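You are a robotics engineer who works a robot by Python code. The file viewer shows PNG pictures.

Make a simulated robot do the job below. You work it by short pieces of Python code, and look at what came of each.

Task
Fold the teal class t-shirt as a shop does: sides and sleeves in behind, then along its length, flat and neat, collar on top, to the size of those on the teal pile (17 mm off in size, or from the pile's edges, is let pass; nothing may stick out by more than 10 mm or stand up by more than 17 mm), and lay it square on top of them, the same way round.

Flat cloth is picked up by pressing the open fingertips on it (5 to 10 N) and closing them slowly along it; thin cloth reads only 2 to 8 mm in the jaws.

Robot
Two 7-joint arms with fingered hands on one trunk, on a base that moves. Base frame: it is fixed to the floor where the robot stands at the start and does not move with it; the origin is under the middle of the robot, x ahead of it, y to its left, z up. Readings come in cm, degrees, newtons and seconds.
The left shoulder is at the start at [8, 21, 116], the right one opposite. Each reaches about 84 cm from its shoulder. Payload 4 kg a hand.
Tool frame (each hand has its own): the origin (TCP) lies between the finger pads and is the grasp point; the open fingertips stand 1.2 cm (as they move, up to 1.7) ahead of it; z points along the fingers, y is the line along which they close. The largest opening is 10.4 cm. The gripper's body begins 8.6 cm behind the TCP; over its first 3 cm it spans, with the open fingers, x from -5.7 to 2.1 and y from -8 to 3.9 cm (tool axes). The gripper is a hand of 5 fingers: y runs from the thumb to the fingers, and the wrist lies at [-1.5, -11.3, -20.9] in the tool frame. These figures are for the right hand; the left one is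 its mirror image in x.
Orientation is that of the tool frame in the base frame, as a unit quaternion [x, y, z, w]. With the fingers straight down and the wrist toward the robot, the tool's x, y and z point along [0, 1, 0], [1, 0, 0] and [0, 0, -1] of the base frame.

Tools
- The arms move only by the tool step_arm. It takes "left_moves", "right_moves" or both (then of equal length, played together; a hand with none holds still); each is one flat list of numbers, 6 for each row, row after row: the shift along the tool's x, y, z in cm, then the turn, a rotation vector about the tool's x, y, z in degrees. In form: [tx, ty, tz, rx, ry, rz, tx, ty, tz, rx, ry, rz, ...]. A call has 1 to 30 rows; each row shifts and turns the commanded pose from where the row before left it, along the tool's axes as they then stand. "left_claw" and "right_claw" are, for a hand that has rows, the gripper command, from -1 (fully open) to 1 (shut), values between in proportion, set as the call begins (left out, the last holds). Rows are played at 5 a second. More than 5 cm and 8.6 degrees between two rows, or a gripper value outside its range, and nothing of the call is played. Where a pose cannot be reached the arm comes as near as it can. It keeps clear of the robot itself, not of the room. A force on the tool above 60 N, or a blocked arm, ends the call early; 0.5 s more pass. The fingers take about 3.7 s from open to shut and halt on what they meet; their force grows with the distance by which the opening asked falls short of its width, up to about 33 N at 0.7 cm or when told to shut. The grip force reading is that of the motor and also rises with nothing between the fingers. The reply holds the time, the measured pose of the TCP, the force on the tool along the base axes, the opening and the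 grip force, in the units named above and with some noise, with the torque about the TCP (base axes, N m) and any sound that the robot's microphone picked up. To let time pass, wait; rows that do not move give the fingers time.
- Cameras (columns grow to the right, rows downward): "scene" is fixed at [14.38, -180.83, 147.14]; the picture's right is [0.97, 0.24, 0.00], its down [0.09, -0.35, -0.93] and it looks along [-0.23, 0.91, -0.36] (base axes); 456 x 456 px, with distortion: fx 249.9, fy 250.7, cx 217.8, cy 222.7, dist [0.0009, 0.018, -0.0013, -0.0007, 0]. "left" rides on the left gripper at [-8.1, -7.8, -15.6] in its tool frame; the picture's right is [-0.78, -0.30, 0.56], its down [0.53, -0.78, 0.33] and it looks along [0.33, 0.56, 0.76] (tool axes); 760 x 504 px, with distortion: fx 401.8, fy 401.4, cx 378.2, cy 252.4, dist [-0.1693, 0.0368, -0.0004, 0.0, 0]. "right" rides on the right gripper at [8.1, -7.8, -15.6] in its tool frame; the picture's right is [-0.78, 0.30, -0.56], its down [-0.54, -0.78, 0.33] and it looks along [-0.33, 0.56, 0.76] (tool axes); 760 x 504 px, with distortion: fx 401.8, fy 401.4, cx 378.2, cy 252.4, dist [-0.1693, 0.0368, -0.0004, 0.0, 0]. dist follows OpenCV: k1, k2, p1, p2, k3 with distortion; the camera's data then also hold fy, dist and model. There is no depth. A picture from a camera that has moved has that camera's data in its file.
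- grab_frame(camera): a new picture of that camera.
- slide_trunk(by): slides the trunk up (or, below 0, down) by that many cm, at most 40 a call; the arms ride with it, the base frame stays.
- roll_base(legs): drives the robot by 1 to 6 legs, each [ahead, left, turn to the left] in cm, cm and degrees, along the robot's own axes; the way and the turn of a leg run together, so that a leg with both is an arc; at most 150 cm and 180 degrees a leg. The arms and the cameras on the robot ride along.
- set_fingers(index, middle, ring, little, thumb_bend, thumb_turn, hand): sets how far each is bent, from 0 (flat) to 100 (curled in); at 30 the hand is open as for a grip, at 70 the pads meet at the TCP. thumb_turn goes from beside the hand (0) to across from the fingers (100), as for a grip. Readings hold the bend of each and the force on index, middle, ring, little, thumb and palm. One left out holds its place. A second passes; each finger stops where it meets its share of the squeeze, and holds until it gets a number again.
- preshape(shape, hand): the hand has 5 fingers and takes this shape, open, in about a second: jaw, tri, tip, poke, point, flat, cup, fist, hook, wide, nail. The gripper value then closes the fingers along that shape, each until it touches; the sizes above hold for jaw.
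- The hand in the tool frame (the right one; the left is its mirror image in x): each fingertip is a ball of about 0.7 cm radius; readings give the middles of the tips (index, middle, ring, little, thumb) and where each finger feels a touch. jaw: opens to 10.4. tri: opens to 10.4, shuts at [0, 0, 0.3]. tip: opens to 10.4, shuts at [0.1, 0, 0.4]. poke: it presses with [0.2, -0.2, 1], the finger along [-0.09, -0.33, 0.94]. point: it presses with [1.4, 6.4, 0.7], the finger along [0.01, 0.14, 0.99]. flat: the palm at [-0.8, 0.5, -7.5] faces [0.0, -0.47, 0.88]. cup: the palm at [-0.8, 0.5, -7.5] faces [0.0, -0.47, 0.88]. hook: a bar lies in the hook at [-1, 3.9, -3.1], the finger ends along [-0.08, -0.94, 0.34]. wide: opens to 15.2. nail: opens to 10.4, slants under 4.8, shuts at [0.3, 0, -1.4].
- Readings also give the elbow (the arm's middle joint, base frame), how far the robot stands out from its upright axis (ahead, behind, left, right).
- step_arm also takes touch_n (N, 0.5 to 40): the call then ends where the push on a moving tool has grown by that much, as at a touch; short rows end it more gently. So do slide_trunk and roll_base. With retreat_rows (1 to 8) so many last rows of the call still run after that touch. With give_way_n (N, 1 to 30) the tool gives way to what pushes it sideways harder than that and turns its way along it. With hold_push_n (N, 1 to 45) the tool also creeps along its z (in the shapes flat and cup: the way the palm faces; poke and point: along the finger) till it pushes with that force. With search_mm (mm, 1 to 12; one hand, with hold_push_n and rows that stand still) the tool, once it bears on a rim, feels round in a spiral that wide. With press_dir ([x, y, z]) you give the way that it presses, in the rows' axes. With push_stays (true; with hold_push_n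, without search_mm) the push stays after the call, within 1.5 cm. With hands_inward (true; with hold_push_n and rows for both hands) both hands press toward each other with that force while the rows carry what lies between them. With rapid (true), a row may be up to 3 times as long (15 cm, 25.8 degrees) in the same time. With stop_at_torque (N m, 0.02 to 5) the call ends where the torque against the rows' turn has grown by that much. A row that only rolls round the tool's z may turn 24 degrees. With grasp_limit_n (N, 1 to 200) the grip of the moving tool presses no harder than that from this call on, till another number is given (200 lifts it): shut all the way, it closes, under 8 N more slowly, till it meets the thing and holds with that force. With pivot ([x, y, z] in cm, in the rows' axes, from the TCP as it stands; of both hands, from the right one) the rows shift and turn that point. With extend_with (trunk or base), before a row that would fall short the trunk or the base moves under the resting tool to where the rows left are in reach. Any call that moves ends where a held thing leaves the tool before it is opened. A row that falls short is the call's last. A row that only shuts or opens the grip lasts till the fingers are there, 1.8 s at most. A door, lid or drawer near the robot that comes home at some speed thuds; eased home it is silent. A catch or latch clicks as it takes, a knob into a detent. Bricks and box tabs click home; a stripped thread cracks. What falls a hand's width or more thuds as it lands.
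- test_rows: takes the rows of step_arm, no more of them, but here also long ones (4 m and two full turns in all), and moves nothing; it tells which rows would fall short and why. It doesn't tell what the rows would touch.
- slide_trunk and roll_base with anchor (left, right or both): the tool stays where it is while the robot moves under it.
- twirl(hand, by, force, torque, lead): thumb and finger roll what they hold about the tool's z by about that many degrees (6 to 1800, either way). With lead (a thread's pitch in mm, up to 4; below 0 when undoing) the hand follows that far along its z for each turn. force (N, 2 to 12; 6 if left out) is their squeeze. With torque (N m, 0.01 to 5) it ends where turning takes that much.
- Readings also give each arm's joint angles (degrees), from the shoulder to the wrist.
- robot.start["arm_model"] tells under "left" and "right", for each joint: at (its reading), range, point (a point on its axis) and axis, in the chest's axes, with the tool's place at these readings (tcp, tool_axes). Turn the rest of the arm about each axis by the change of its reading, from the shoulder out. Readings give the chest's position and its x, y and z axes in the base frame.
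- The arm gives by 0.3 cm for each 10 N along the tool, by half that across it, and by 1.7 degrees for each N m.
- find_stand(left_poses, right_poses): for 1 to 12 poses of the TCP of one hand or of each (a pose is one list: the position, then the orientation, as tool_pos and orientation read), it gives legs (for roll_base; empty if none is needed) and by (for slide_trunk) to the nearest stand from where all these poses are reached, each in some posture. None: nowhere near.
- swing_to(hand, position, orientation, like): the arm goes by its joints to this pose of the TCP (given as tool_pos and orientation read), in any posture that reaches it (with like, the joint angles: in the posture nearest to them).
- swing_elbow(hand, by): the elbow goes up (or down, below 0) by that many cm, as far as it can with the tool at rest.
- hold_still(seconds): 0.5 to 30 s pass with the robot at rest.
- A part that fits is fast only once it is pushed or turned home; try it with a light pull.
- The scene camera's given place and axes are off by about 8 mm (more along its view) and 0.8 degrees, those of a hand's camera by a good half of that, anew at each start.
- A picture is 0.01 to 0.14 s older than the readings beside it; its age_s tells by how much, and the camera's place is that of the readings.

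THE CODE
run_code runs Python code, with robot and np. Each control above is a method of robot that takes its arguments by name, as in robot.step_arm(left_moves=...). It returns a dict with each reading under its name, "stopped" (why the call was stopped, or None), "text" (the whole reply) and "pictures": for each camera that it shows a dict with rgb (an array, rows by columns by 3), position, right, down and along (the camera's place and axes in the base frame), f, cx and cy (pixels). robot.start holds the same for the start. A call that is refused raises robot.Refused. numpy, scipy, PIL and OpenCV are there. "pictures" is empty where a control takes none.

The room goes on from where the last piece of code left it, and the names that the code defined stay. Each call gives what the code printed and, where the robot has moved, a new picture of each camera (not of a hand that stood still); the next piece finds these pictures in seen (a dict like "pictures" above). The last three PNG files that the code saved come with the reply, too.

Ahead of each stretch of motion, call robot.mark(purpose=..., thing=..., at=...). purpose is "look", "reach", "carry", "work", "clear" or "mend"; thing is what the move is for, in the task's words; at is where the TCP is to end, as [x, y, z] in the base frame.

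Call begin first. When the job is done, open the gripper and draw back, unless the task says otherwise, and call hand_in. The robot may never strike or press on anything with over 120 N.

Request:
begin()

```text
The code runs in /workdir/runs/start0.
t: 0.0
left_tool_pos: [47.74, -3.35, 111.49]
left_orientation: [0.706, 0.708, -0.001, -0.001]
left_wrist_force: [0.0, 0.0, 0.0]
left_moment: [0.0, 0.0, 0.0]
left_gripper_width: 10.37
left_grip_force: 0.2
left_shape: jaw
left_bend: [30.0, 30.0, 30.0, 30.0, 30.0, 97.0]
left_finger forces: [0.0, 0.0, 0.0, 0.0, 0.0, 0.0]
left_fingertips: [[-0.6, 5.72, 0.25], [1.08, 5.9, 0.42], [2.78, 5.99, 0.02], [4.33, 5.65, -1.92], [-0.03, -5.92, 0.17]]
left_joint angles: [9.2, 108.8, -73.7, 89.6, 71.8, -99.9, 77.4]
left_elbow: [35.9, 27.4, 125.1]
right_tool_pos: [31.81, -47.32, 99.23]
right_orientation: [0.707, 0.707, 0.0, -0.001]
right_wrist_force: [0.0, 0.0, 0.0]
right_moment: [0.0, 0.0, 0.0]
right_gripper_width: 10.37
right_grip_force: 0.1
right_shape: jaw
right_bend: [30.0, 30.0, 30.0, 30.0, 30.0, 97.0]
right_finger forces: [0.0, 0.0, 0.2, 0.0, 0.0, 0.0]
right_fingertips: [[0.54, 5.72, 0.33], [-1.12, 5.86, 0.47], [-2.8, 5.92, -0.03], [-4.29, 5.69, -1.93], [-0.08, -5.81, 0.14]]
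right_joint angles: [97.7, 50.7, -38.8, 111.2, 67.9, -107.3, -15.5]
right_elbow: [3.8, -42.9, 95.8]
trunk travel left (down, up): [-53.5, 30.5]
robot x, y, heading: [-0.14, -0.16, -0.0]
stands out: [55.0, 27.0, 33.0, 54.0]
chest position: [0.24, -0.15, 115.97]
chest axes: [[1.0, 0.0001, -0.002], [0.0, 1.0, 0.0013], [0.002, -0.0013, 1.0]]
at 0 s; pictures: scene, right, left
```

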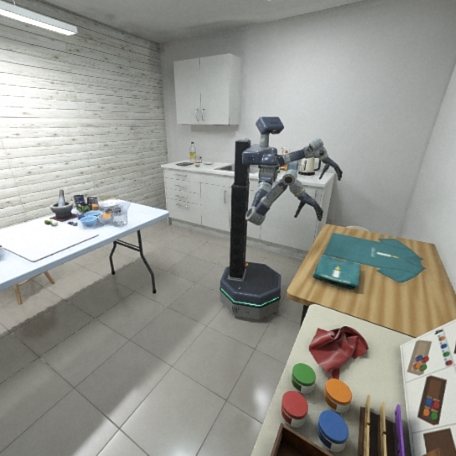

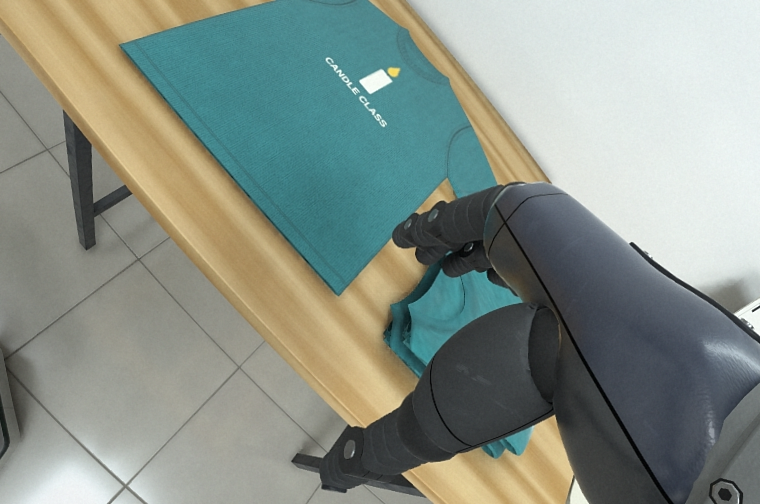

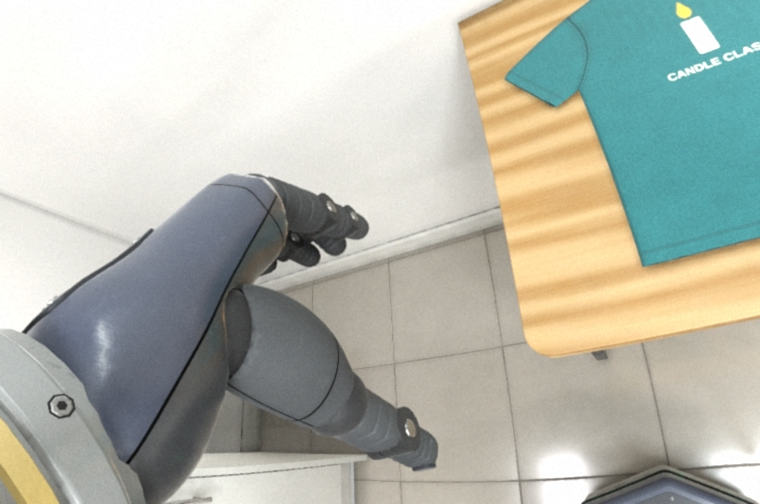

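```python
import cv2, json
from PIL import Image
S=robot.start
print(S.keys())
for k,p in S['pictures'].items():
    print(k,{a:(b if a!='rgb' else b.shape) for a,b in p.items()})
print(json.dumps(S['arm_model'],default=str))
im=S['pictures']['scene']['rgb']
Image.fromarray(im[200:350,270:456]).resize((186*6,150*6),Image.BICUBIC).save('a.png')
Image.fromarray(S['pictures']['right']['rgb']).resize((1520,1008),Image.BICUBIC).save('b.png')
Image.fromarray(S['pictures']['left']['rgb']).resize((1520,1008),Image.BICUBIC).save('c.png')
import os; print(os.listdir('.'))
```

```text
dict_keys(['stopped', 'text', 't', 'left_tool_pos', 'left_orientation', 'left_wrist_force', 'left_moment', 'left_gripper_width', 'left_grip_force', 'left_shape', 'left_bend', 'left_finger forces', 'left_fingertips', 'left_joint angles', 'left_elbow', 'right_tool_pos', 'right_orientation', 'right_wrist_force', 'right_moment', 'right_gripper_width', 'right_grip_force', 'right_shape', 'right_bend', 'right_finger forces', 'right_fingertips', 'right_joint angles', 'right_elbow', 'trunk travel left (down, up)', 'robot x, y, heading', 'stands out', 'chest position', 'chest axes', 'pictures', 'arm_model'])
scene {'position': array([  14.38, -180.83,  147.14]), 'right': array([0.9701, 0.2427, 0.    ]), 'down': array([ 0.0872, -0.3486, -0.9332]), 'along': array([-0.2264,  0.9053, -0.3594]), 'f': 249.9, 'cx': 217.8, 'cy': 222.7, 'fy': 250.7, 'dist': array([ 0.0009,  0.018 , -0.0013, -0.0007,  0.    ]), 'model': 'radial', 'age_s': 0.059, 'rgb': (456, 456, 3)}
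right {'position': array([ 24.09, -39.25, 114.79]), 'right': array([ 0.2963, -0.7774,  0.5548]), 'down': array([-0.7779, -0.5336, -0.3321]), 'along': array([ 0.5542, -0.3332, -0.7628]), 'f': 401.8, 'cx': 378.2, 'cy': 252.4, 'fy': 401.4, 'dist': array([-0.1693,  0.0368, -0.0004,  0.    ,  0.    ]), 'model': 'radial', 'age_s': 0.029, 'rgb': (504, 760, 3)}
left {'position': array([ 40.07, -11.42, 127.12]), 'right': array([-0.2972, -0.7763, -0.5559]), 'down': array([-0.778 ,  0.5344, -0.3303]), 'along': array([ 0.5535,  0.3343, -0.7628]), 'f': 401.8, 'cx': 378.2, 'cy': 252.4, 'fy': 401.4, 'dist': array([-0.1693,  0.0368, -0.0004,  0.    ,  0.    ]), 'model': 'radial', 'age_s': 0.04, 'rgb': (504, 760, 3)}
{"left": {"at": [9.16, 108.76, -73.66, 89.57, 71.84, -99.9, 77.36], "range": [[-107.0, 107.0], [-66.0, 124.0], [-147.0, 147.0], [2.0, 147.0], [-164.0, 164.0], [-115.0, 115.0], [-172.0, 172.0]], "point": [[7.75, 21.16, 7.0], [7.77, 21.15, 0.0], [16.17, 22.51, 2.91], [35.66, 27.6, 9.16], [34.47, 18.07, 11.11], [35.89, -1.52, 16.62], [40.12, -1.53, 11.04]], "axis": [[-0.002, 0.0013, 1.0], [0.1591, -0.9873, 0.0016], [-0.9342, -0.1511, -0.3233], [0.3513, -0.2298, -0.9076], [-0.0698, 0.9603, -0.2702], [-0.7777, -0.222, -0.5881], [-0.6035, 0.0014, 0.7974]], "slides": [false, false, false, false, false, false, false], "tcp": [47.28, -3.06, -4.27], "tool_axes": [[-0.0017, 1.0, -0.0031], [1.0, 0.0017, 0.002], [0.0021, -0.003, -1.0]]}, "right": {"at": [97.66, 50.74, -38.82, 111.22, 67.89, -107.28, -15.53], "range": [[-107.0, 107.0], [-66.0, 124.0], [-147.0, 147.0], [2.0, 147.0], [-164.0, 164.0], [-115.0, 115.0], [-172.0, 172.0]], "point": [[7.75, -20.84, 7.05], [7.77, -20.85, 0.05], [6.85, -27.76, -5.64], [3.6, -42.75, -20.12], [8.7, -43.35, -11.77], [20.0, -48.55, 4.41], [24.23, -48.55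, -1.17]], "axis": [[0.002, -0.0013, -1.0], [-0.9911, 0.1333, -0.0022], [-0.102, -0.7682, -0.6321], [-0.826, -0.2886, 0.4841], [0.5536, -0.2547, 0.7929], [-0.2131, -0.9637, -0.1608], [0.6043, -0.0007, -0.7968]], "slides": [false, false, false, false, false, false, false], "tcp": [31.41, -47.07, -16.48], "tool_axes": [[-0.0003, 1.0, -0.0011], [1.0, 0.0003, 0.0031], [0.0031, -0.0011, -1.0]]}}
['now.json', '.link', '.new', 'a.png', '.mark', 'c.png', '.shown', 'printed.txt', 'pics', 'b.png']
at 0 s; pictures: a.png, b.png, c.png
```

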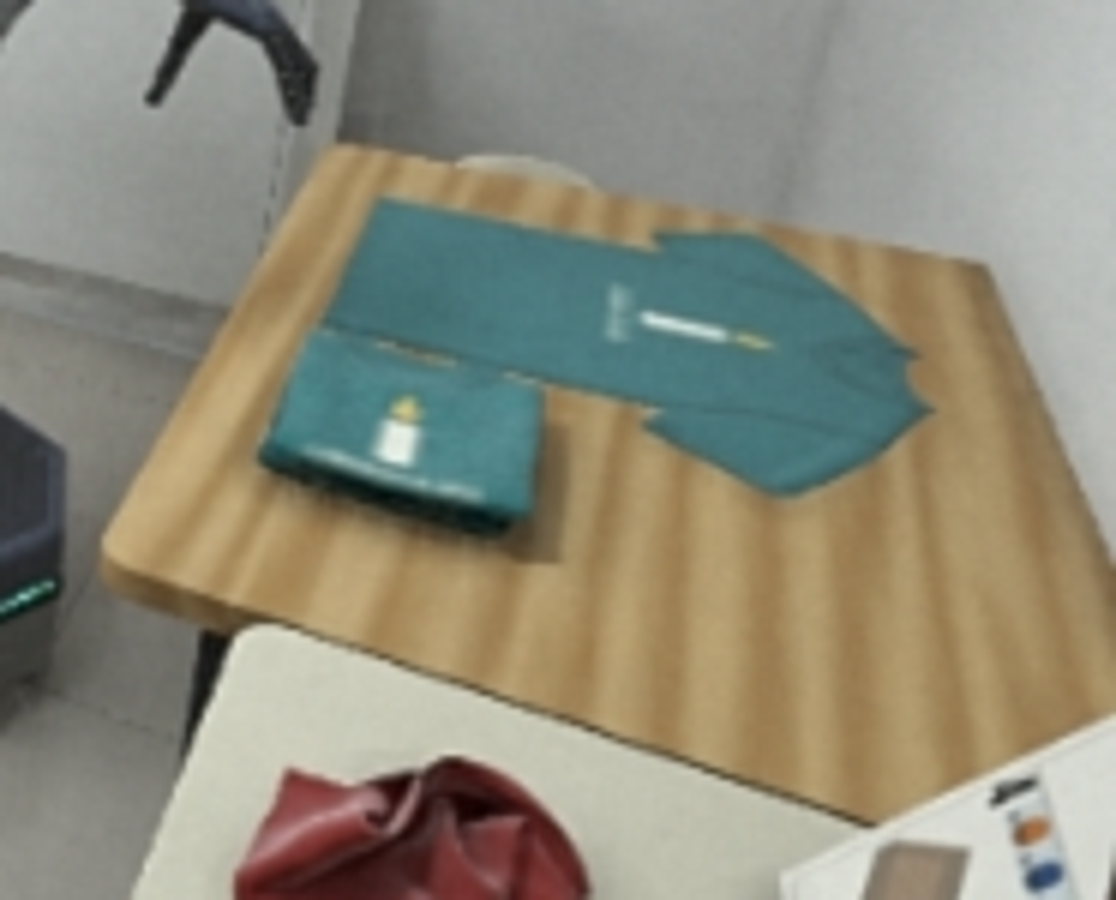

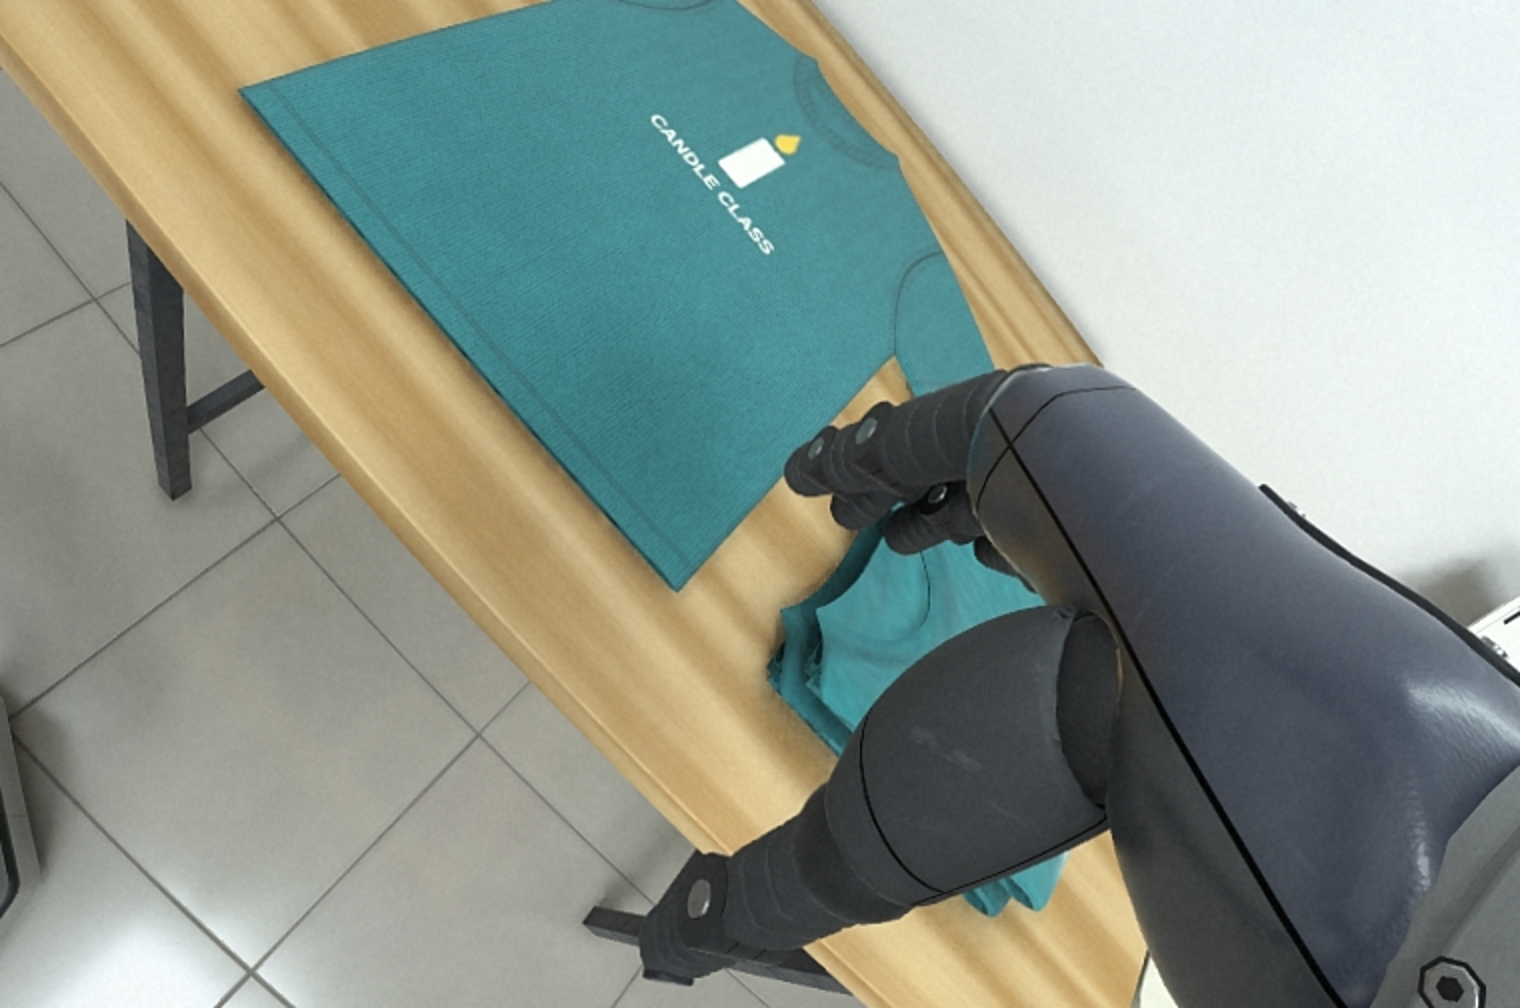

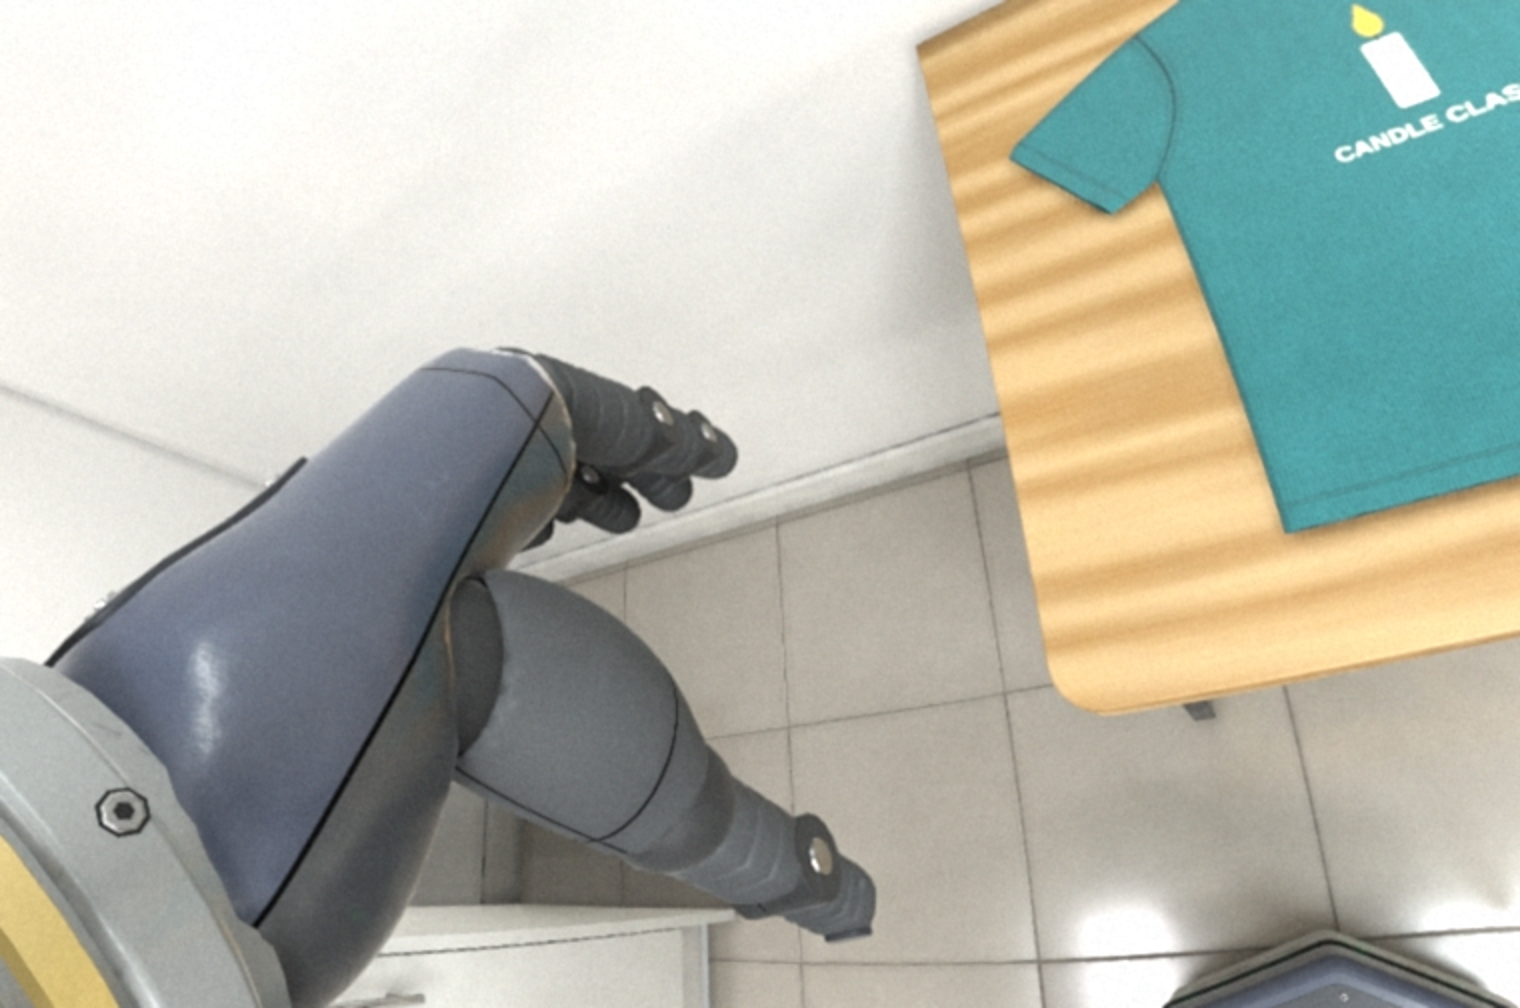

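```python
from scipy.spatial.transform import Rotation as Rot
def KD(p):
    return np.array([[p['f'],0,p['cx']],[0,p['fy'],p['cy']],[0,0,1.]]),np.array(p['dist'],float)
def RM(p): return np.array([p['right'],p['down'],p['along']],float)
def ray(p,uv):
    K,D=KD(p)
    n=cv2.undistortPointsIter(np.array([[uv]],float),K,D,None,None,(3,100,1e-9))[0,0]
    d=RM(p).T@np.array([n[0],n[1],1.]); return np.array(p['position'],float),d/np.linalg.norm(d)
def onz(p,uv,z):
    o,d=ray(p,uv); return o+d*(z-o[2])/d[2]
def proj(p,P):
    P=np.atleast_2d(np.array(P,float)); K,D=KD(p)
    c=(P-np.array(p['position']))@RM(p).T
    x=c[:,0]/c[:,2]; y=c[:,1]/c[:,2]; r2=x*x+y*y
    s=1+D[0]*r2+D[1]*r2*r2
    xd=x*s+2*D[2]*x*y+D[3]*(r2+2*x*x); yd=y*s+D[2]*(r2+2*y*y)+2*D[3]*x*y
    uv=np.stack([K[0,0]*xd+K[0,2],K[1,1]*yd+K[1,2]],1); uv[(c[:,2]<=0)|(r2>3)]=-1e4
    return uv
def tri(obs):
    A=np.zeros((3,3));b=np.zeros(3);rs=[ray(p,uv) for p,uv in obs]
    for o,d in rs:
        M=np.eye(3)-np.outer(d,d);A+=M;b+=M@o
    X=np.linalg.solve(A,b)
    return X.round(2),[round(float(np.linalg.norm(np.cross(X-o,d))),2) for o,d in rs]
def top(p,z,xr=(25,125),yr=(-90,25),s=10,grid=10):
    # up = +x, left = +y
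    xs=np.arange(xr[1],xr[0],-1/s); ys=np.arange(yr[1],yr[0],-1/s)
    X,Y=np.meshgrid(xs,ys,indexing='ij')
    uv=proj(p,np.stack([X.ravel(),Y.ravel(),np.full(X.size,z)],1)).astype(np.float32)
    im=cv2.remap(p['rgb'],uv[:,0].reshape(X.shape),uv[:,1].reshape(X.shape),cv2.INTER_CUBIC)
    if grid:
        ov=im.copy()
        for x in range(int(np.ceil(xr[0]/grid)*grid),int(xr[1])+1,grid):
            r=int(round((xr[1]-x)*s)); cv2.line(ov,(0,r),(im.shape[1],r),(255,255,255),1)
        for y in range(int(np.ceil(yr[0]/grid)*grid),int(yr[1])+1,grid):
            c=int(round((yr[1]-y)*s)); cv2.line(ov,(c,0),(c,im.shape[0]),(255,255,255),1)
        im=cv2.addWeighted(im,.7,ov,.3,0)
        for x in range(int(np.ceil(xr[0]/grid)*grid),int(xr[1])+1,grid):
            cv2.putText(im,str(x),(2,int(round((xr[1]-x)*s))-2),0,.45,(255,0,0),1)
        for y in range(int(np.ceil(yr[0]/grid)*grid),int(yr[1])+1,grid):
            cv2.putText(im,str(y),(int(round((yr[1]-y)*s))+2,12),0,.45,(255,0,0),1)
    return im
def save(im,n): Image.fromarray(im).save(n)
P0=S['pictures']; L0,R0,C0=P0['left'],P0['right'],P0['scene']
sc=lambda u,v:(270+(u+.5)/6-.5,200+(v+.5)/6-.5)
h=lambda u,v:((u+.5)/2-.5,(v+.5)/2-.5)
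print('hemL',tri([(L0,h(1287,532)),(R0,h(239,90))]),tri([(L0,h(1287,532)),(R0,h(239,90)),(C0,sc(380,198))]))
print('flame',tri([(L0,h(1367,22)),(R0,h(788,144))]),tri([(L0,h(1367,22)),(R0,h(788,144)),(C0,sc(748,341))]))
print('candle',tri([(L0,h(1400,70)),(R0,h(752,162))]),tri([(L0,h(1400,70)),(R0,h(752,162)),(C0,sc(684,326))]))
print('C',tri([(L0,h(1343,154)),(R0,h(658,121))]))
print('armpitR',tri([(C0,sc(660,407)),(R0,h(895,356))]))
print('collarR',tri([(C0,sc(934,409)),(R0,h(897,155))]))
print('collarL',tri([(C0,sc(920,353)),(R0,h(815,58))]))
print('slvL',tri([(C0,sc(750,233)),(L0,h(1010,158))]))
```

```text
hemL (array([ 52.67, -19.52,  79.8 ]), [0.04, 0.04]) (array([ 51.08, -19.67,  82.67]), [1.05, 1.29, 0.98])
flame (array([ 78.81, -45.94,  80.06]), [0.23, 0.23]) (array([ 76.42, -44.79,  82.37]), [0.79, 1.06, 0.59])
candle (array([ 73.93, -44.29,  80.07]), [0.23, 0.23]) (array([ 71.87, -43.24,  82.38]), [0.77, 1.07, 0.66])
C (array([ 71.09, -37.43,  79.93]), [0.15, 0.15])
armpitR (array([ 64.79, -58.97,  82.67]), [0.45, 0.45])
collarR (array([ 85.74, -53.99,  82.57]), [0.55, 0.55])
collarL (array([ 89.03, -44.03,  82.61]), [0.66, 0.66])
slvL (array([ 84.65, -20.56,  83.44]), [0.16, 0.16])
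at 0 s; pictures: none, as the robot has not moved
```

```python
a=top(L0,80,xr=(20,120),yr=(-110,10),s=8);b=top(R0,80,xr=(20,120),yr=(-110,10),s=8);c=top(C0,82.5,xr=(20,120),yr=(-110,10),s=8)
save(a,'a.png');save(b,'b.png');save(c,'c.png')
```

```text
at 0 s; pictures: a.png, b.png, c.png
```

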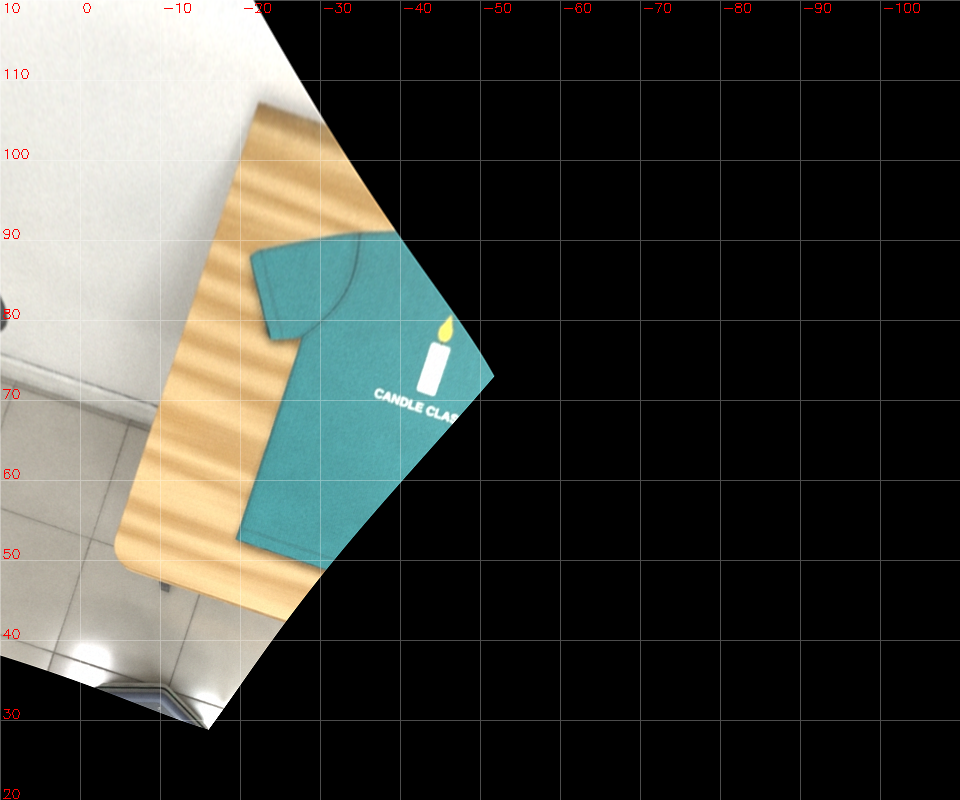

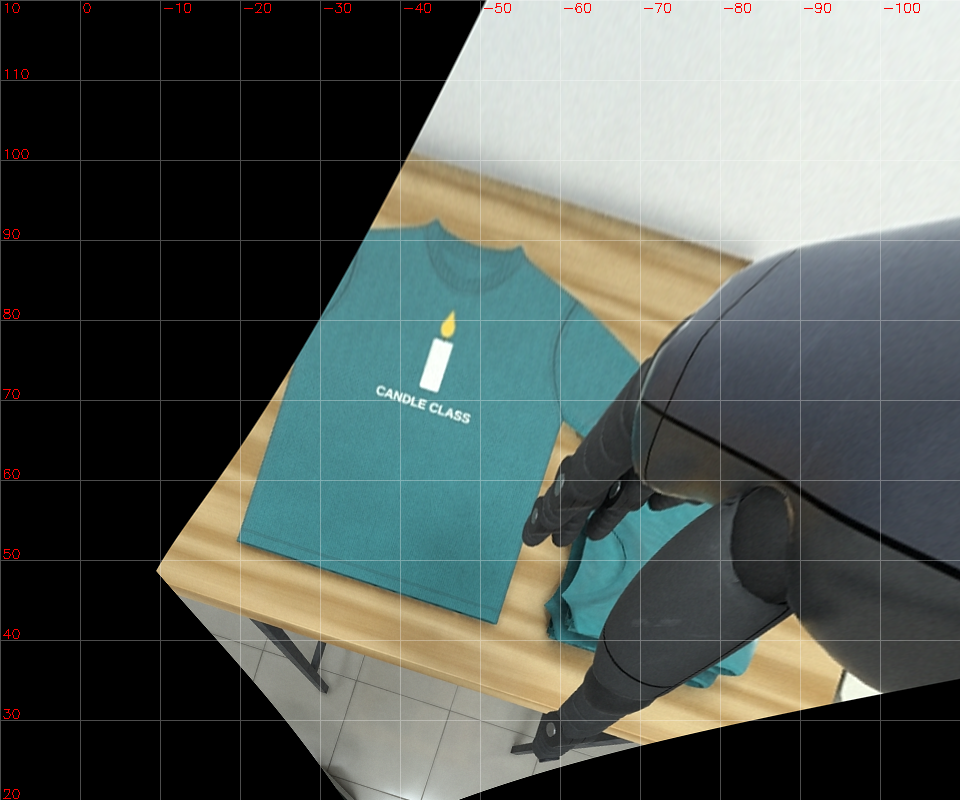

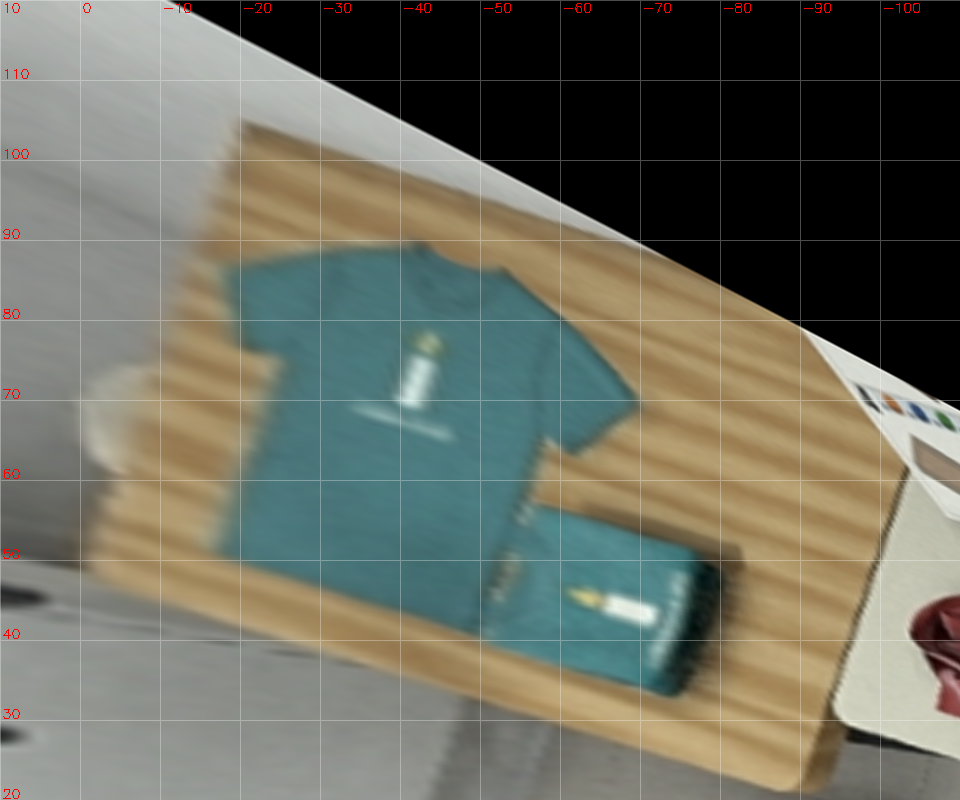

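```python
TH=np.radians(-17.6)
RT=np.array([[np.cos(TH),-np.sin(TH),0],[np.sin(TH),np.cos(TH),0],[0,0,1]])
def B(p): return RT@np.array(p,float)      # table -> base
def T(p): return RT.T@np.array(p,float)    # base -> table
def TC(p):
    q=dict(p)
    for k in('position','right','down','along'): q[k]=T(p[k])
    return q
def crop(p,u0,v0,u1,v1,k,g=1.0):
    im=p['rgb'][v0:v1,u0:u1]
    im=(255*(im/255.)**g).astype(np.uint8)
    return cv2.resize(im,None,fx=k,fy=k,interpolation=cv2.INTER_CUBIC)
save(crop(C0,200,105,360,335,5,.7),'a.png')
save(crop(R0,250,200,460,400,5,.8),'b.png')
save(crop(R0,370,10,500,130,8,1),'c.png')
for n,p,uv,z in[('leg foot L',R0,h(175,497),0),('foot R',R0,h(588,918),0),('legL in L',L0,h(1203,716),0),('base front',L0,h(1330,932),20),('base front',L0,h(1330,932),28)]:
    print(n,T(onz(p,uv,z)).round(1),onz(p,uv,z).round(1))
for n,p,uv in[('hemL',R0,h(239,90)),('hemL',L0,h(1287,532)),('hemR',R0,h(680,592)),('colL',R0,h(815,58)),('colR',R0,h(897,155)),('armR',R0,h(895,356)),('armL',L0,h(1159,181)),('slv tip',L0,h(1010,158)),('slv low',L0,h(1112,213)),('shoulderL',L0,h(1135,34)),('tab back L',L0,h(917,46)),('tab front',L0,h(1500,632)),('tab front',L0,h(1130,711)),('tab left',L0,h(1045,650))]:
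    print(n,T(onz(p,uv,80)).round(1))
```

```text
leg foot L [56.1  6.   0. ] [ 55.3 -11.2   0. ]
foot R [ 56.2 -74.2   0. ] [ 31.1 -87.7   0. ]
legL in L [57.   8.7  0. ] [57. -9.  0.]
base front [28.7 -1.2 20. ] [27.  -9.8 20. ]
base front [29.7 -1.  28. ] [28.  -9.9 28. ]
hemL [55.9 -2.8 80. ]
hemL [56.1 -2.7 80. ]
hemR [ 55.9 -37.   80. ]
colL [101.8 -14.3  80. ]
colR [101.9 -25.4  80. ]
armR [ 82.5 -37.2  80. ]
armL [82.3 -2.9 80. ]
slv tip [90.2  6.3 80. ]
slv low [81.2  0.8 80. ]
shoulderL [97.3 -5.9 80. ]
tab back L [108.8  11.1  80. ]
tab front [ 48.4 -10.9  80. ]
tab front [48.3  7.7 80. ]
tab left [52.7 11.8 80. ]
at 0 s; pictures: a.png, b.png, c.png
```

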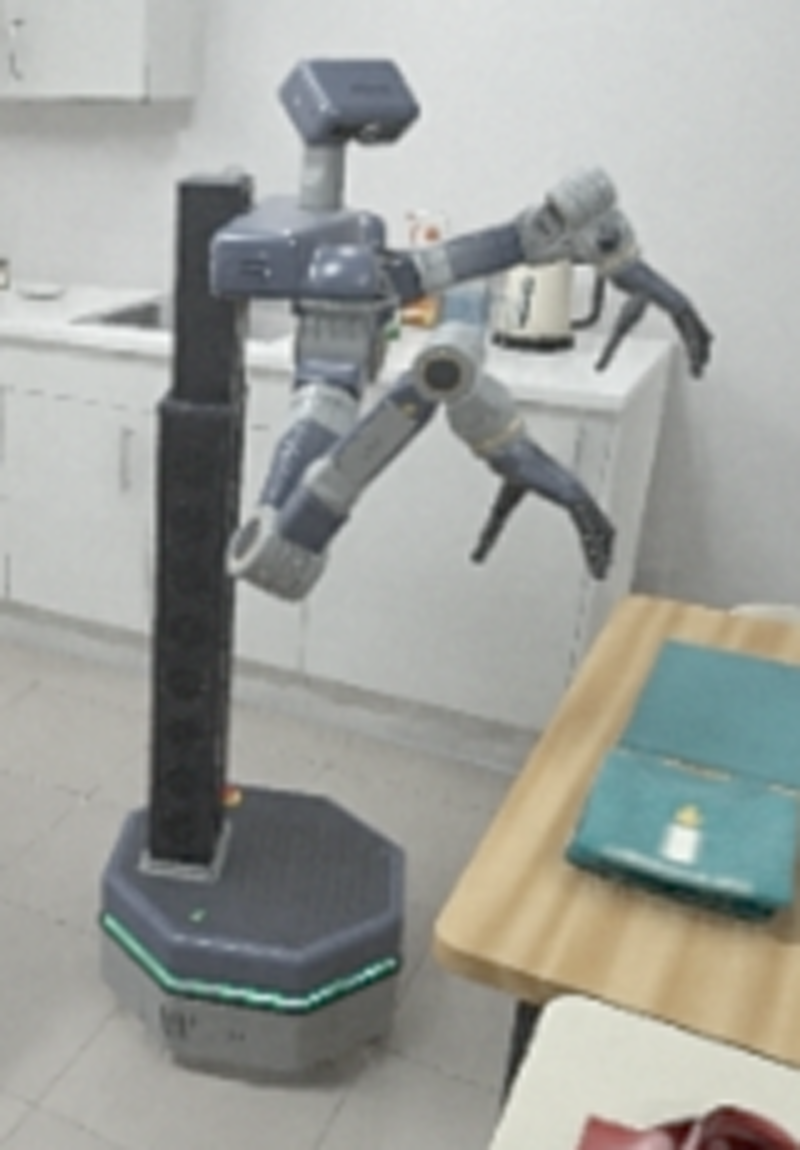

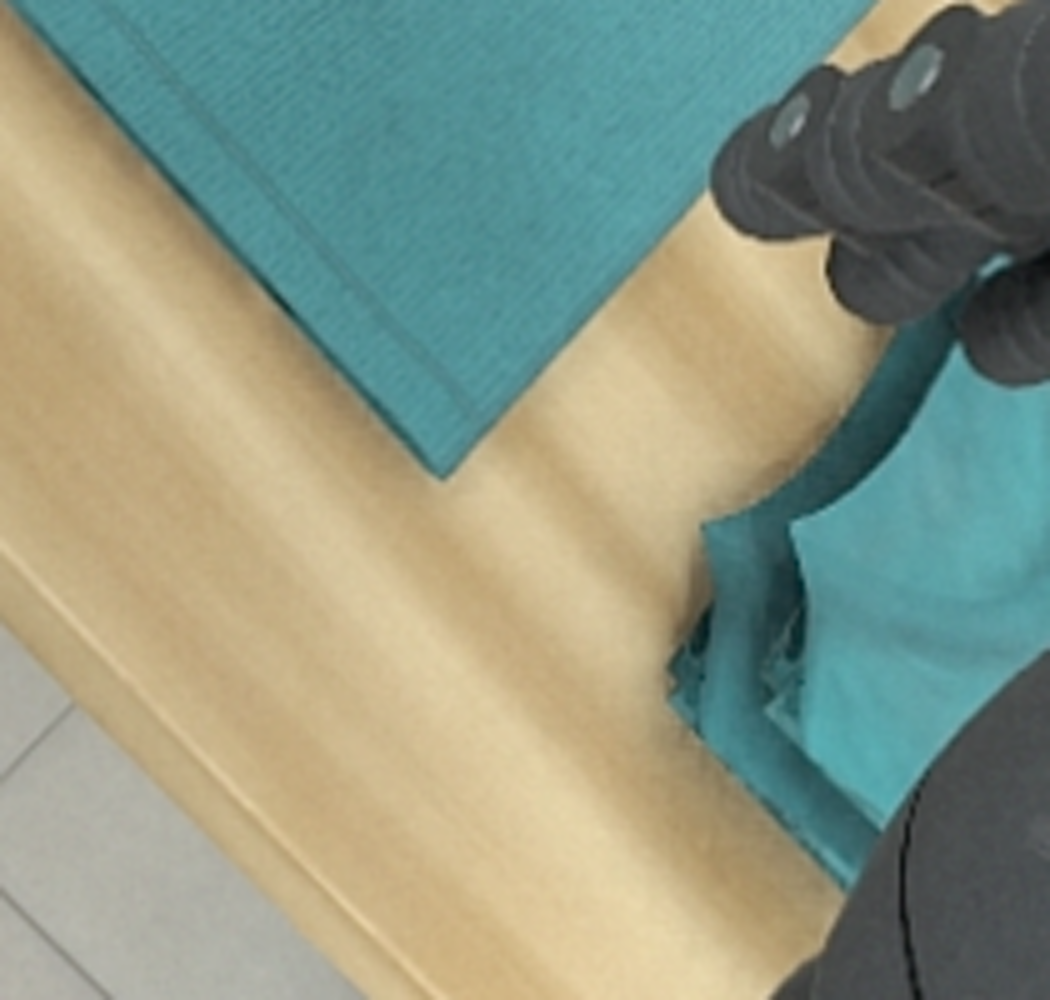

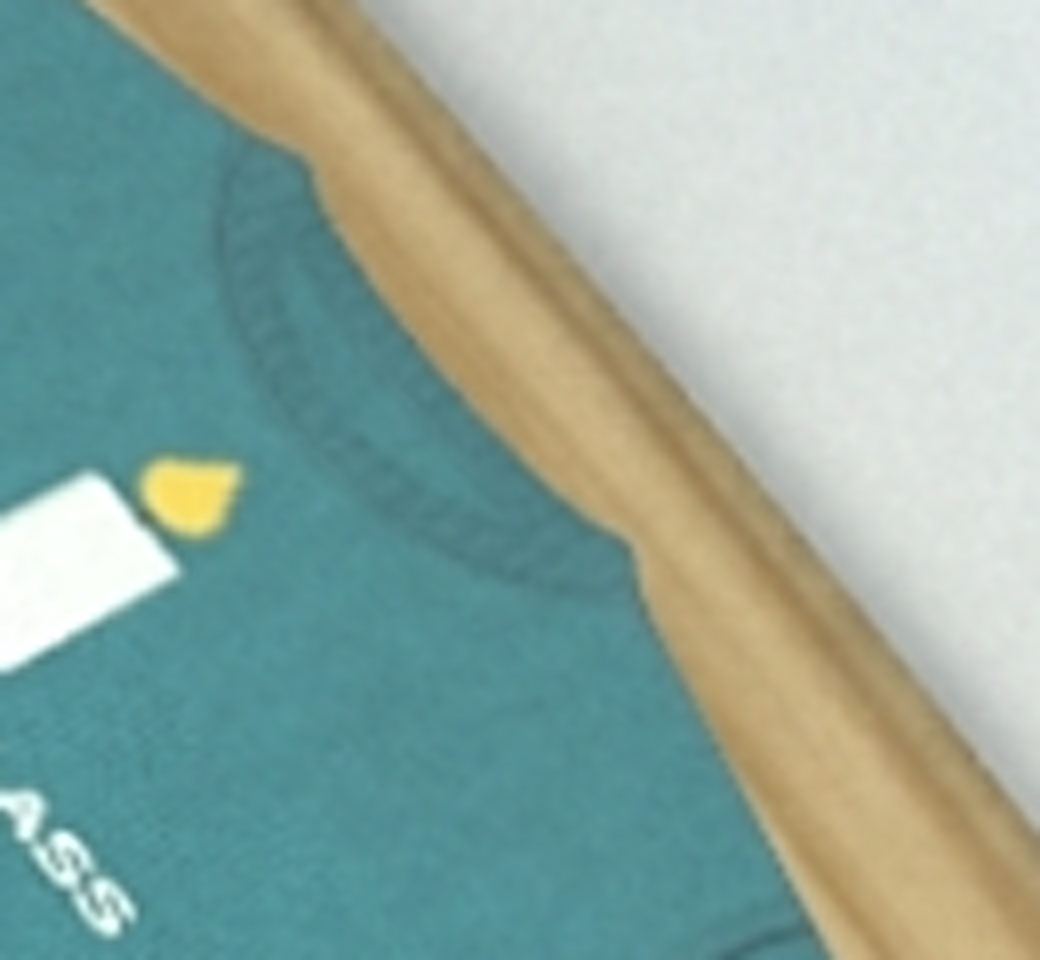

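```python
from scipy.optimize import least_squares
AM=S['arm_model']
def fk(hand,q):
    m=AM[hand]; R=np.eye(3); t=np.zeros(3); pts=[]
    for i in range(7):
        p=np.array(m['point'][i]); a=np.array(m['axis'][i]); a=a/np.linalg.norm(a)
        pts.append(R@p+t)
        Ri=Rot.from_rotvec(a*np.radians(q[i]-m['at'][i])).as_matrix()
        t=R@(p-Ri@p)+t; R=R@Ri
    return R@np.array(m['tcp'])+t, R@np.array(m['tool_axes']).T, np.array(pts)
R_STD=np.array([[0,1,0],[1,0,0],[0,0,-1.]])
def ori(yaw=0,pitch=0,roll=0):
    # table frame. yaw about up; pitch>0: fingers swing toward tool +y (thumb goes under); roll about tool y
    return Rot.from_euler('z',yaw,degrees=True).as_matrix()@R_STD@Rot.from_euler('x',-pitch,degrees=True).as_matrix()@Rot.from_euler('y',roll,degrees=True).as_matrix()
def ik(hand,p,R,stand,q0,w=0.02):
    # stand=(u,v,heading,chest z) in table frame
    Rb=Rot.from_euler('z',stand[2],degrees=True).as_matrix()
    pc=Rb.T@(np.array(p,float)-np.array([stand[0]+.3,stand[1],stand[3]])); Rc=Rb.T@R
    rg=np.array(AM[hand]['range']); mid=rg.mean(1); hw=(rg[:,1]-rg[:,0])/2
    def f(q):
        P,Rr,_=fk(hand,q)
        return np.r_[P-pc,Rot.from_matrix(Rr@Rc.T).as_rotvec()*30,0.15*((q-mid)/hw)**3]
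    r=least_squares(f,np.clip(q0,rg[:,0]+1,rg[:,1]-1),bounds=(rg[:,0],rg[:,1]))
    P,Rr,pts=fk(hand,r.x)
    el=Rb@pts[3]+np.array([stand[0],stand[1],stand[3]])
    return r.x,float(np.linalg.norm(r.fun[:6])),el
print(ori(0,30)[:,2],ori(-90,0,20)[:,2],ori(90,0,20)[:,2])
for stand in[(28,-20,0,120),(33,-20,0,120),(36,-20,0,120)]:
    print(stand)
    ql=np.array(S['left_joint angles']);qr=np.array(S['right_joint angles'])
    for (v,z,pl) in[(-11,81,0),(0,105,0),(9,118,0),(-10,100,-20),(-30,83,-35)]:
        ql,e1,el=ik('left',(97,v,z),ori(-80,pl,15),stand,ql)
        qr,e2,er=ik('right',(58,v,z),ori(80,-pl,0),stand,qr)
        print((v,z),ql.round(),round(e1,2),el.round(),'|',qr.round(),round(e2,2),er.round())
```

```text
[ 0.5        0.        -0.8660254] [ 3.42020143e-01  7.59437276e-17 -9.39692621e-01] [-3.42020143e-01  7.59437276e-17 -9.39692621e-01]
(28, -20, 0, 120)
(-11, 81) [  5.  62. -36.  22.  68. -60. -90.] 0.0 [ 61.   5. 105.] | [ 70. -23. -94. 105.   8. -86. -59.] 0.0 [ 30. -31.  92.]
(0, 105) [ 23.  85. -53.  34.  88. -83. -78.] 0.0 [ 62.  14. 116.] | [  90.  -66. -129.   97.  -28. -109.  -51.] 0.0 [ 34. -14. 107.]
(9, 118) [ 19. 107. -20.   2.  59. -97. -94.] 0.8 [ 63.  11. 127.] | [  97.  -66. -147.   90.  -14. -105.  -33.] 8.67 [ 38. -14. 106.]
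(-10, 100) [  4.  86. -61.  29.  71. -81. -66.] 0.0 [ 65.   5. 117.] | [  90.  -39. -110.  124.   14. -109.  -57.] 0.0 [ 34. -23.  96.]
(-30, 83) [-30.  77. -35.   2.  29. -60. -57.] 6.71 [ 61. -12. 112.] | [-53. -28.  55. 102.  95. -79. -91.] 0.0 [ 25. -52.  94.]
(33, -20, 0, 120)
(-11, 81) [ 19.  54. -55.  47.  72. -60. -76.] 0.0 [ 63.  10. 102.] | [-30.  -2. -18. 111.  19. -77. -31.] 0.0 [ 39. -43.  90.]
(0, 105) [ 35.  83. -61.  56.  94. -80. -68.] 0.0 [ 64.  19. 115.] | [-11.  86. -74. 103.  69. -76.  33.] 0.0 [ 70. -37. 117.]
(9, 118) [ 34. 100. -53.  33.  98. -97. -79.] 0.0 [ 65.  19. 124.] | [-32.  98. -60.  73.  73. -87.  23.] 0.0 [ 67. -26. 123.]
(-10, 100) [ 16.  85. -72.  52.  79. -80. -53.] 0.0 [ 69.  11. 117.] | [ 29.  53. -87. 132.  47. -60.  17.] 0.0 [ 61. -54. 102.]
(-30, 83) [-33.  76. -33.   2.  26. -64. -54.] 3.38 [ 66. -13. 111.] | [ 101.   62. -141.  108.  136.  -43. -115.] 0.0 [ 34. -67. 107.]
(36, -20, 0, 120)
(-11, 81) [ 25.  51. -61.  58.  70. -60. -70.] 0.0 [ 64.  12. 100.] | [-35.  -6. -18. 114.  15. -76. -27.] 0.0 [ 40. -44.  90.]
(0, 105) [ 40.  82. -64.  66.  96. -79. -63.] 0.0 [ 65.  22. 115.] | [-14.  87. -74. 106.  68. -77.  39.] 0.0 [ 73. -36. 118.]
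(9, 118) [ 41.  98. -56.  45. 104. -96. -73.] 0.0 [ 65.  22. 123.] | [-34.  99. -61.  76.  73. -88.  28.] 0.0 [ 69. -25. 124.]
(-10, 100) [ 20.  85. -75.  63.  80. -80. -47.] 0.0 [ 71.  13. 117.] | [ 26.  54. -91. 137.  39. -62.  26.] 0.0 [ 65. -53. 103.]
(-30, 83) [-34.  76. -31.   2.  24. -66. -52.] 1.44 [ 68. -14. 111.] | [ 104.   66. -147.  111.  140.  -41. -122.] 0.0 [ 36. -68. 109.]
at 0 s; pictures: none, as the robot has not moved
```

```python
def ikn(hand,p,R,stand,q0):
    Rb=Rot.from_euler('z',stand[2],degrees=True).as_matrix()
    pc=Rb.T@(np.array(p,float)-np.array([stand[0]+.3,stand[1],stand[3]])); Rc=Rb.T@R
    rg=np.array(AM[hand]['range']); mid=rg.mean(1); hw=(rg[:,1]-rg[:,0])/2
    q0=np.clip(q0,rg[:,0]+.5,rg[:,1]-.5)
    def f(q):
        P,Rr,pts=fk(hand,q)
        return np.r_[P-pc,Rot.from_matrix(Rr@Rc.T).as_rotvec()*30,0.15*((q-mid)/hw)**3,0.003*(q-q0)]
    r=least_squares(f,q0,bounds=(rg[:,0],rg[:,1]),xtol=1e-4,ftol=1e-4)
    P,Rr,pts=fk(hand,r.x)
    return r.x,float(np.linalg.norm(r.fun[:6])),Rb@pts[3]+np.array([stand[0],stand[1],stand[3]])
def chk(hand,path,stand,q=None):
    q=np.array(S[hand+'_joint angles']) if q is None else q
    for p,o in path:
        q,e,el=ikn(hand,p,ori(*o),stand,q)
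        print('  ',hand[0],p,o,q.round().astype(int),round(e,1),el.round())
# option A: far=left, lay moving left
for stand in[(33,-22,-25,118),(30,-22,-30,118)]:
    print(stand)
    chk('left',[((97,-29,81),(-80,0,12)),((95,-33,103),(-80,0,15)),((93,-42,118),(-80,0,20)),((92,-22,102),(-80,20,20)),((92,-3,82),(-80,40,20))],stand)
    chk('right',[((55,-50,95),(30,0,0)),((58,-29,81),(70,0,0)),((56,-33,103),(70,0,0)),((54,-42,118),(70,0,0)),((53,-22,102),(70,-20,0)),((53,-3,82),(70,-40,0))],stand)
# mirror: far=right, lay moving right
for stand in[(33,-22,25,118),(30,-22,30,118)]:
    print(stand)
    chk('right',[((80,-40,95),(40,0,0)),((97,-11,81),(80,0,-12)),((95,-5,103),(80,0,-15)),((93,6,118),(80,0,-20)),((92,-14,102),(80,20,-20)),((92,-33,82),(80,40,-20))],stand)
    chk('left',[((58,-11,81),(-70,0,0)),((56,-5,103),(-70,0,0)),((54,6,118),(-70,0,0)),((53,-14,102),(-70,-20,0)),((53,-33,82),(-70,-40,0))],stand)
```

```text
(33, -22, -25, 118)
   l (97, -29, 81) (-80, 0, 12) [ 46  62 -85  68  77 -48 -42] 0.0 [ 73.   5. 104.]
   l (95, -33, 103) (-80, 0, 15) [ 41  85 -73  80  81 -67 -23] 0.0 [ 77.   4. 115.]
   l (93, -42, 118) (-80, 0, 20) [ 21 103 -65  64  81 -78 -17] 0.0 [ 78.  -6. 124.]
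   l (92, -22, 102) (-80, 20, 20) [ 71  59 -64 103  80 -61 -40] 0.0 [ 65.  13. 102.]
   l (92, -3, 82) (-80, 40, 20) [  87   30  -46   62  100  -85 -110] 0.0 [54.  7. 91.]
   r (55, -50, 95) (30, 0, 0) [ 79  40 -72 135  69 -97 -15] 0.0 [ 25. -62.  95.]
   r (58, -29, 81) (70, 0, 0) [  48   28 -101  114   48  -75  -31] 0.0 [ 34. -58.  92.]
   r (56, -33, 103) (70, 0, 0) [ 30  71 -62 128  92 -86  -1] 0.0 [ 46. -68. 107.]
   r (54, -42, 118) (70, 0, 0) [  41   92  -36  112  126 -101   -7] 0.0 [ 42. -72. 117.]
   r (53, -22, 102) (70, -20, 0) [ -9  93 -75 114  91 -88  28] 0.0 [ 59. -54. 119.]
   r (53, -3, 82) (70, -40, 0) [-61  75 -91  49  80 -82  16] 0.0 [ 56. -29. 110.]
(30, -22, -30, 118)
   l (97, -29, 81) (-80, 0, 12) [ 50  61 -81  64  78 -50 -48] 0.0 [ 71.   3. 103.]
   l (95, -33, 103) (-80, 0, 15) [ 46  84 -70  77  81 -68 -27] 0.0 [ 75.   3. 114.]
   l (93, -42, 118) (-80, 0, 20) [ 28 102 -63  63  81 -79 -21] 0.0 [ 77.  -7. 123.]
   l (92, -22, 102) (-80, 20, 20) [ 74  58 -60  99  81 -65 -45] 0.0 [ 64.  11. 101.]
   l (92, -3, 82) (-80, 40, 20) [  87   33  -41   56  101  -86 -112] 0.0 [55.  6. 92.]
   r (55, -50, 95) (30, 0, 0) [ 61  45 -69 127  67 -92 -11] 0.0 [ 24. -65.  96.]
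   r (58, -29, 81) (70, 0, 0) [ 28  35 -88 105  55 -71 -31] 0.0 [ 34. -59.  93.]
   r (56, -33, 103) (70, 0, 0) [ 21  70 -62 118  90 -87  -8] 0.0 [ 43. -67. 107.]
   r (54, -42, 118) (70, 0, 0) [  31   92  -41  104  119 -101  -13] 0.0 [ 40. -71. 118.]
   r (53, -22, 102) (70, -20, 0) [-12  92 -75 106  91 -88  18] 0.0 [ 54. -55. 118.]
   r (53, -3, 82) (70, -40, 0) [-67  75 -89  39  80 -83   7] 0.0 [ 51. -28. 110.]
(33, -22, 25, 118)
   r (80, -40, 95) (40, 0, 0) [  93   35  -51  122   59 -104  -20] 0.0 [ 53. -53.  93.]
   r (97, -11, 81) (80, 0, -12) [ 33  49 -58  64  56 -60 -46] 0.0 [ 70. -42.  98.]
   r (95, -5, 103) (80, 0, -15) [ 24  74 -53  73  61 -79 -25] 0.0 [ 77. -39. 109.]
   r (93, 6, 118) (80, 0, -20) [  2  98 -51  48  60 -83 -22] 0.0 [ 77. -27. 121.]
   r (92, -14, 102) (80, 20, -20) [ 47  48 -47 101  60 -71 -35] 0.0 [ 68. -47.  97.]
   r (92, -33, 82) (80, 40, -20) [  69   18  -27   72   87  -83 -106] 0.0 [ 54. -44.  89.]
   l (58, -11, 81) (-70, 0, 0) [  34   76 -122  115   69  -32   -9] 0.0 [ 45.  27. 112.]
   l (56, -5, 103) (-70, 0, 0) [ 51  89 -73 126 112 -69 -20] 0.0 [ 36.  30. 117.]
   l (54, 6, 118) (-70, 0, 0) [ 61  97 -46 105 136 -99 -30] 0.0 [ 32.  30. 120.]
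   l (53, -14, 102) (-70, -20, 0) [ 11  99 -75 122 100 -81  18] 0.0 [ 54.  20. 122.]
   l (53, -33, 82) (-70, -40, 0) [-45  77 -99  71  82 -80  23] 0.0 [ 59.  -8. 112.]
(30, -22, 30, 118)
   r (80, -40, 95) (40, 0, 0) [  95   36  -46  117   59 -104  -23] 0.0 [ 53. -52.  93.]
   r (97, -11, 81) (80, 0, -12) [ 38  50 -54  61  57 -61 -51] 0.0 [ 69. -41.  98.]
   r (95, -5, 103) (80, 0, -15) [ 30  73 -50  70  61 -79 -29] 0.0 [ 76. -38. 108.]
   r (93, 6, 118) (80, 0, -20) [  9  97 -49  47  60 -83 -25] 0.0 [ 76. -27. 121.]
   r (92, -14, 102) (80, 20, -20) [ 52  48 -43  98  61 -72 -40] 0.0 [ 66. -45.  97.]
   r (92, -33, 82) (80, 40, -20) [  71   22  -23   66   88  -84 -107] 0.0 [ 54. -43.  90.]
   l (58, -11, 81) (-70, 0, 0) [  29   65 -109  105   76  -45  -24] 0.0 [ 39.  25. 106.]
   l (56, -5, 103) (-70, 0, 0) [ 39  86 -73 116 108 -73 -22] 0.0 [ 35.  29. 115.]
   l (54, 6, 118) (-70, 0, 0) [ 48  97 -50  97 130 -99 -32] 0.0 [ 31.  30. 121.]
   l (53, -14, 102) (-70, -20, 0) [  6  96 -77 113  99 -83   9] 0.0 [ 49.  19. 121.]
   l (53, -33, 82) (-70, -40, 0) [-49  77 -97  63  82 -81  13] 0.0 [ 54.  -8. 111.]
at 0 s; pictures: none, as the robot has not moved
```

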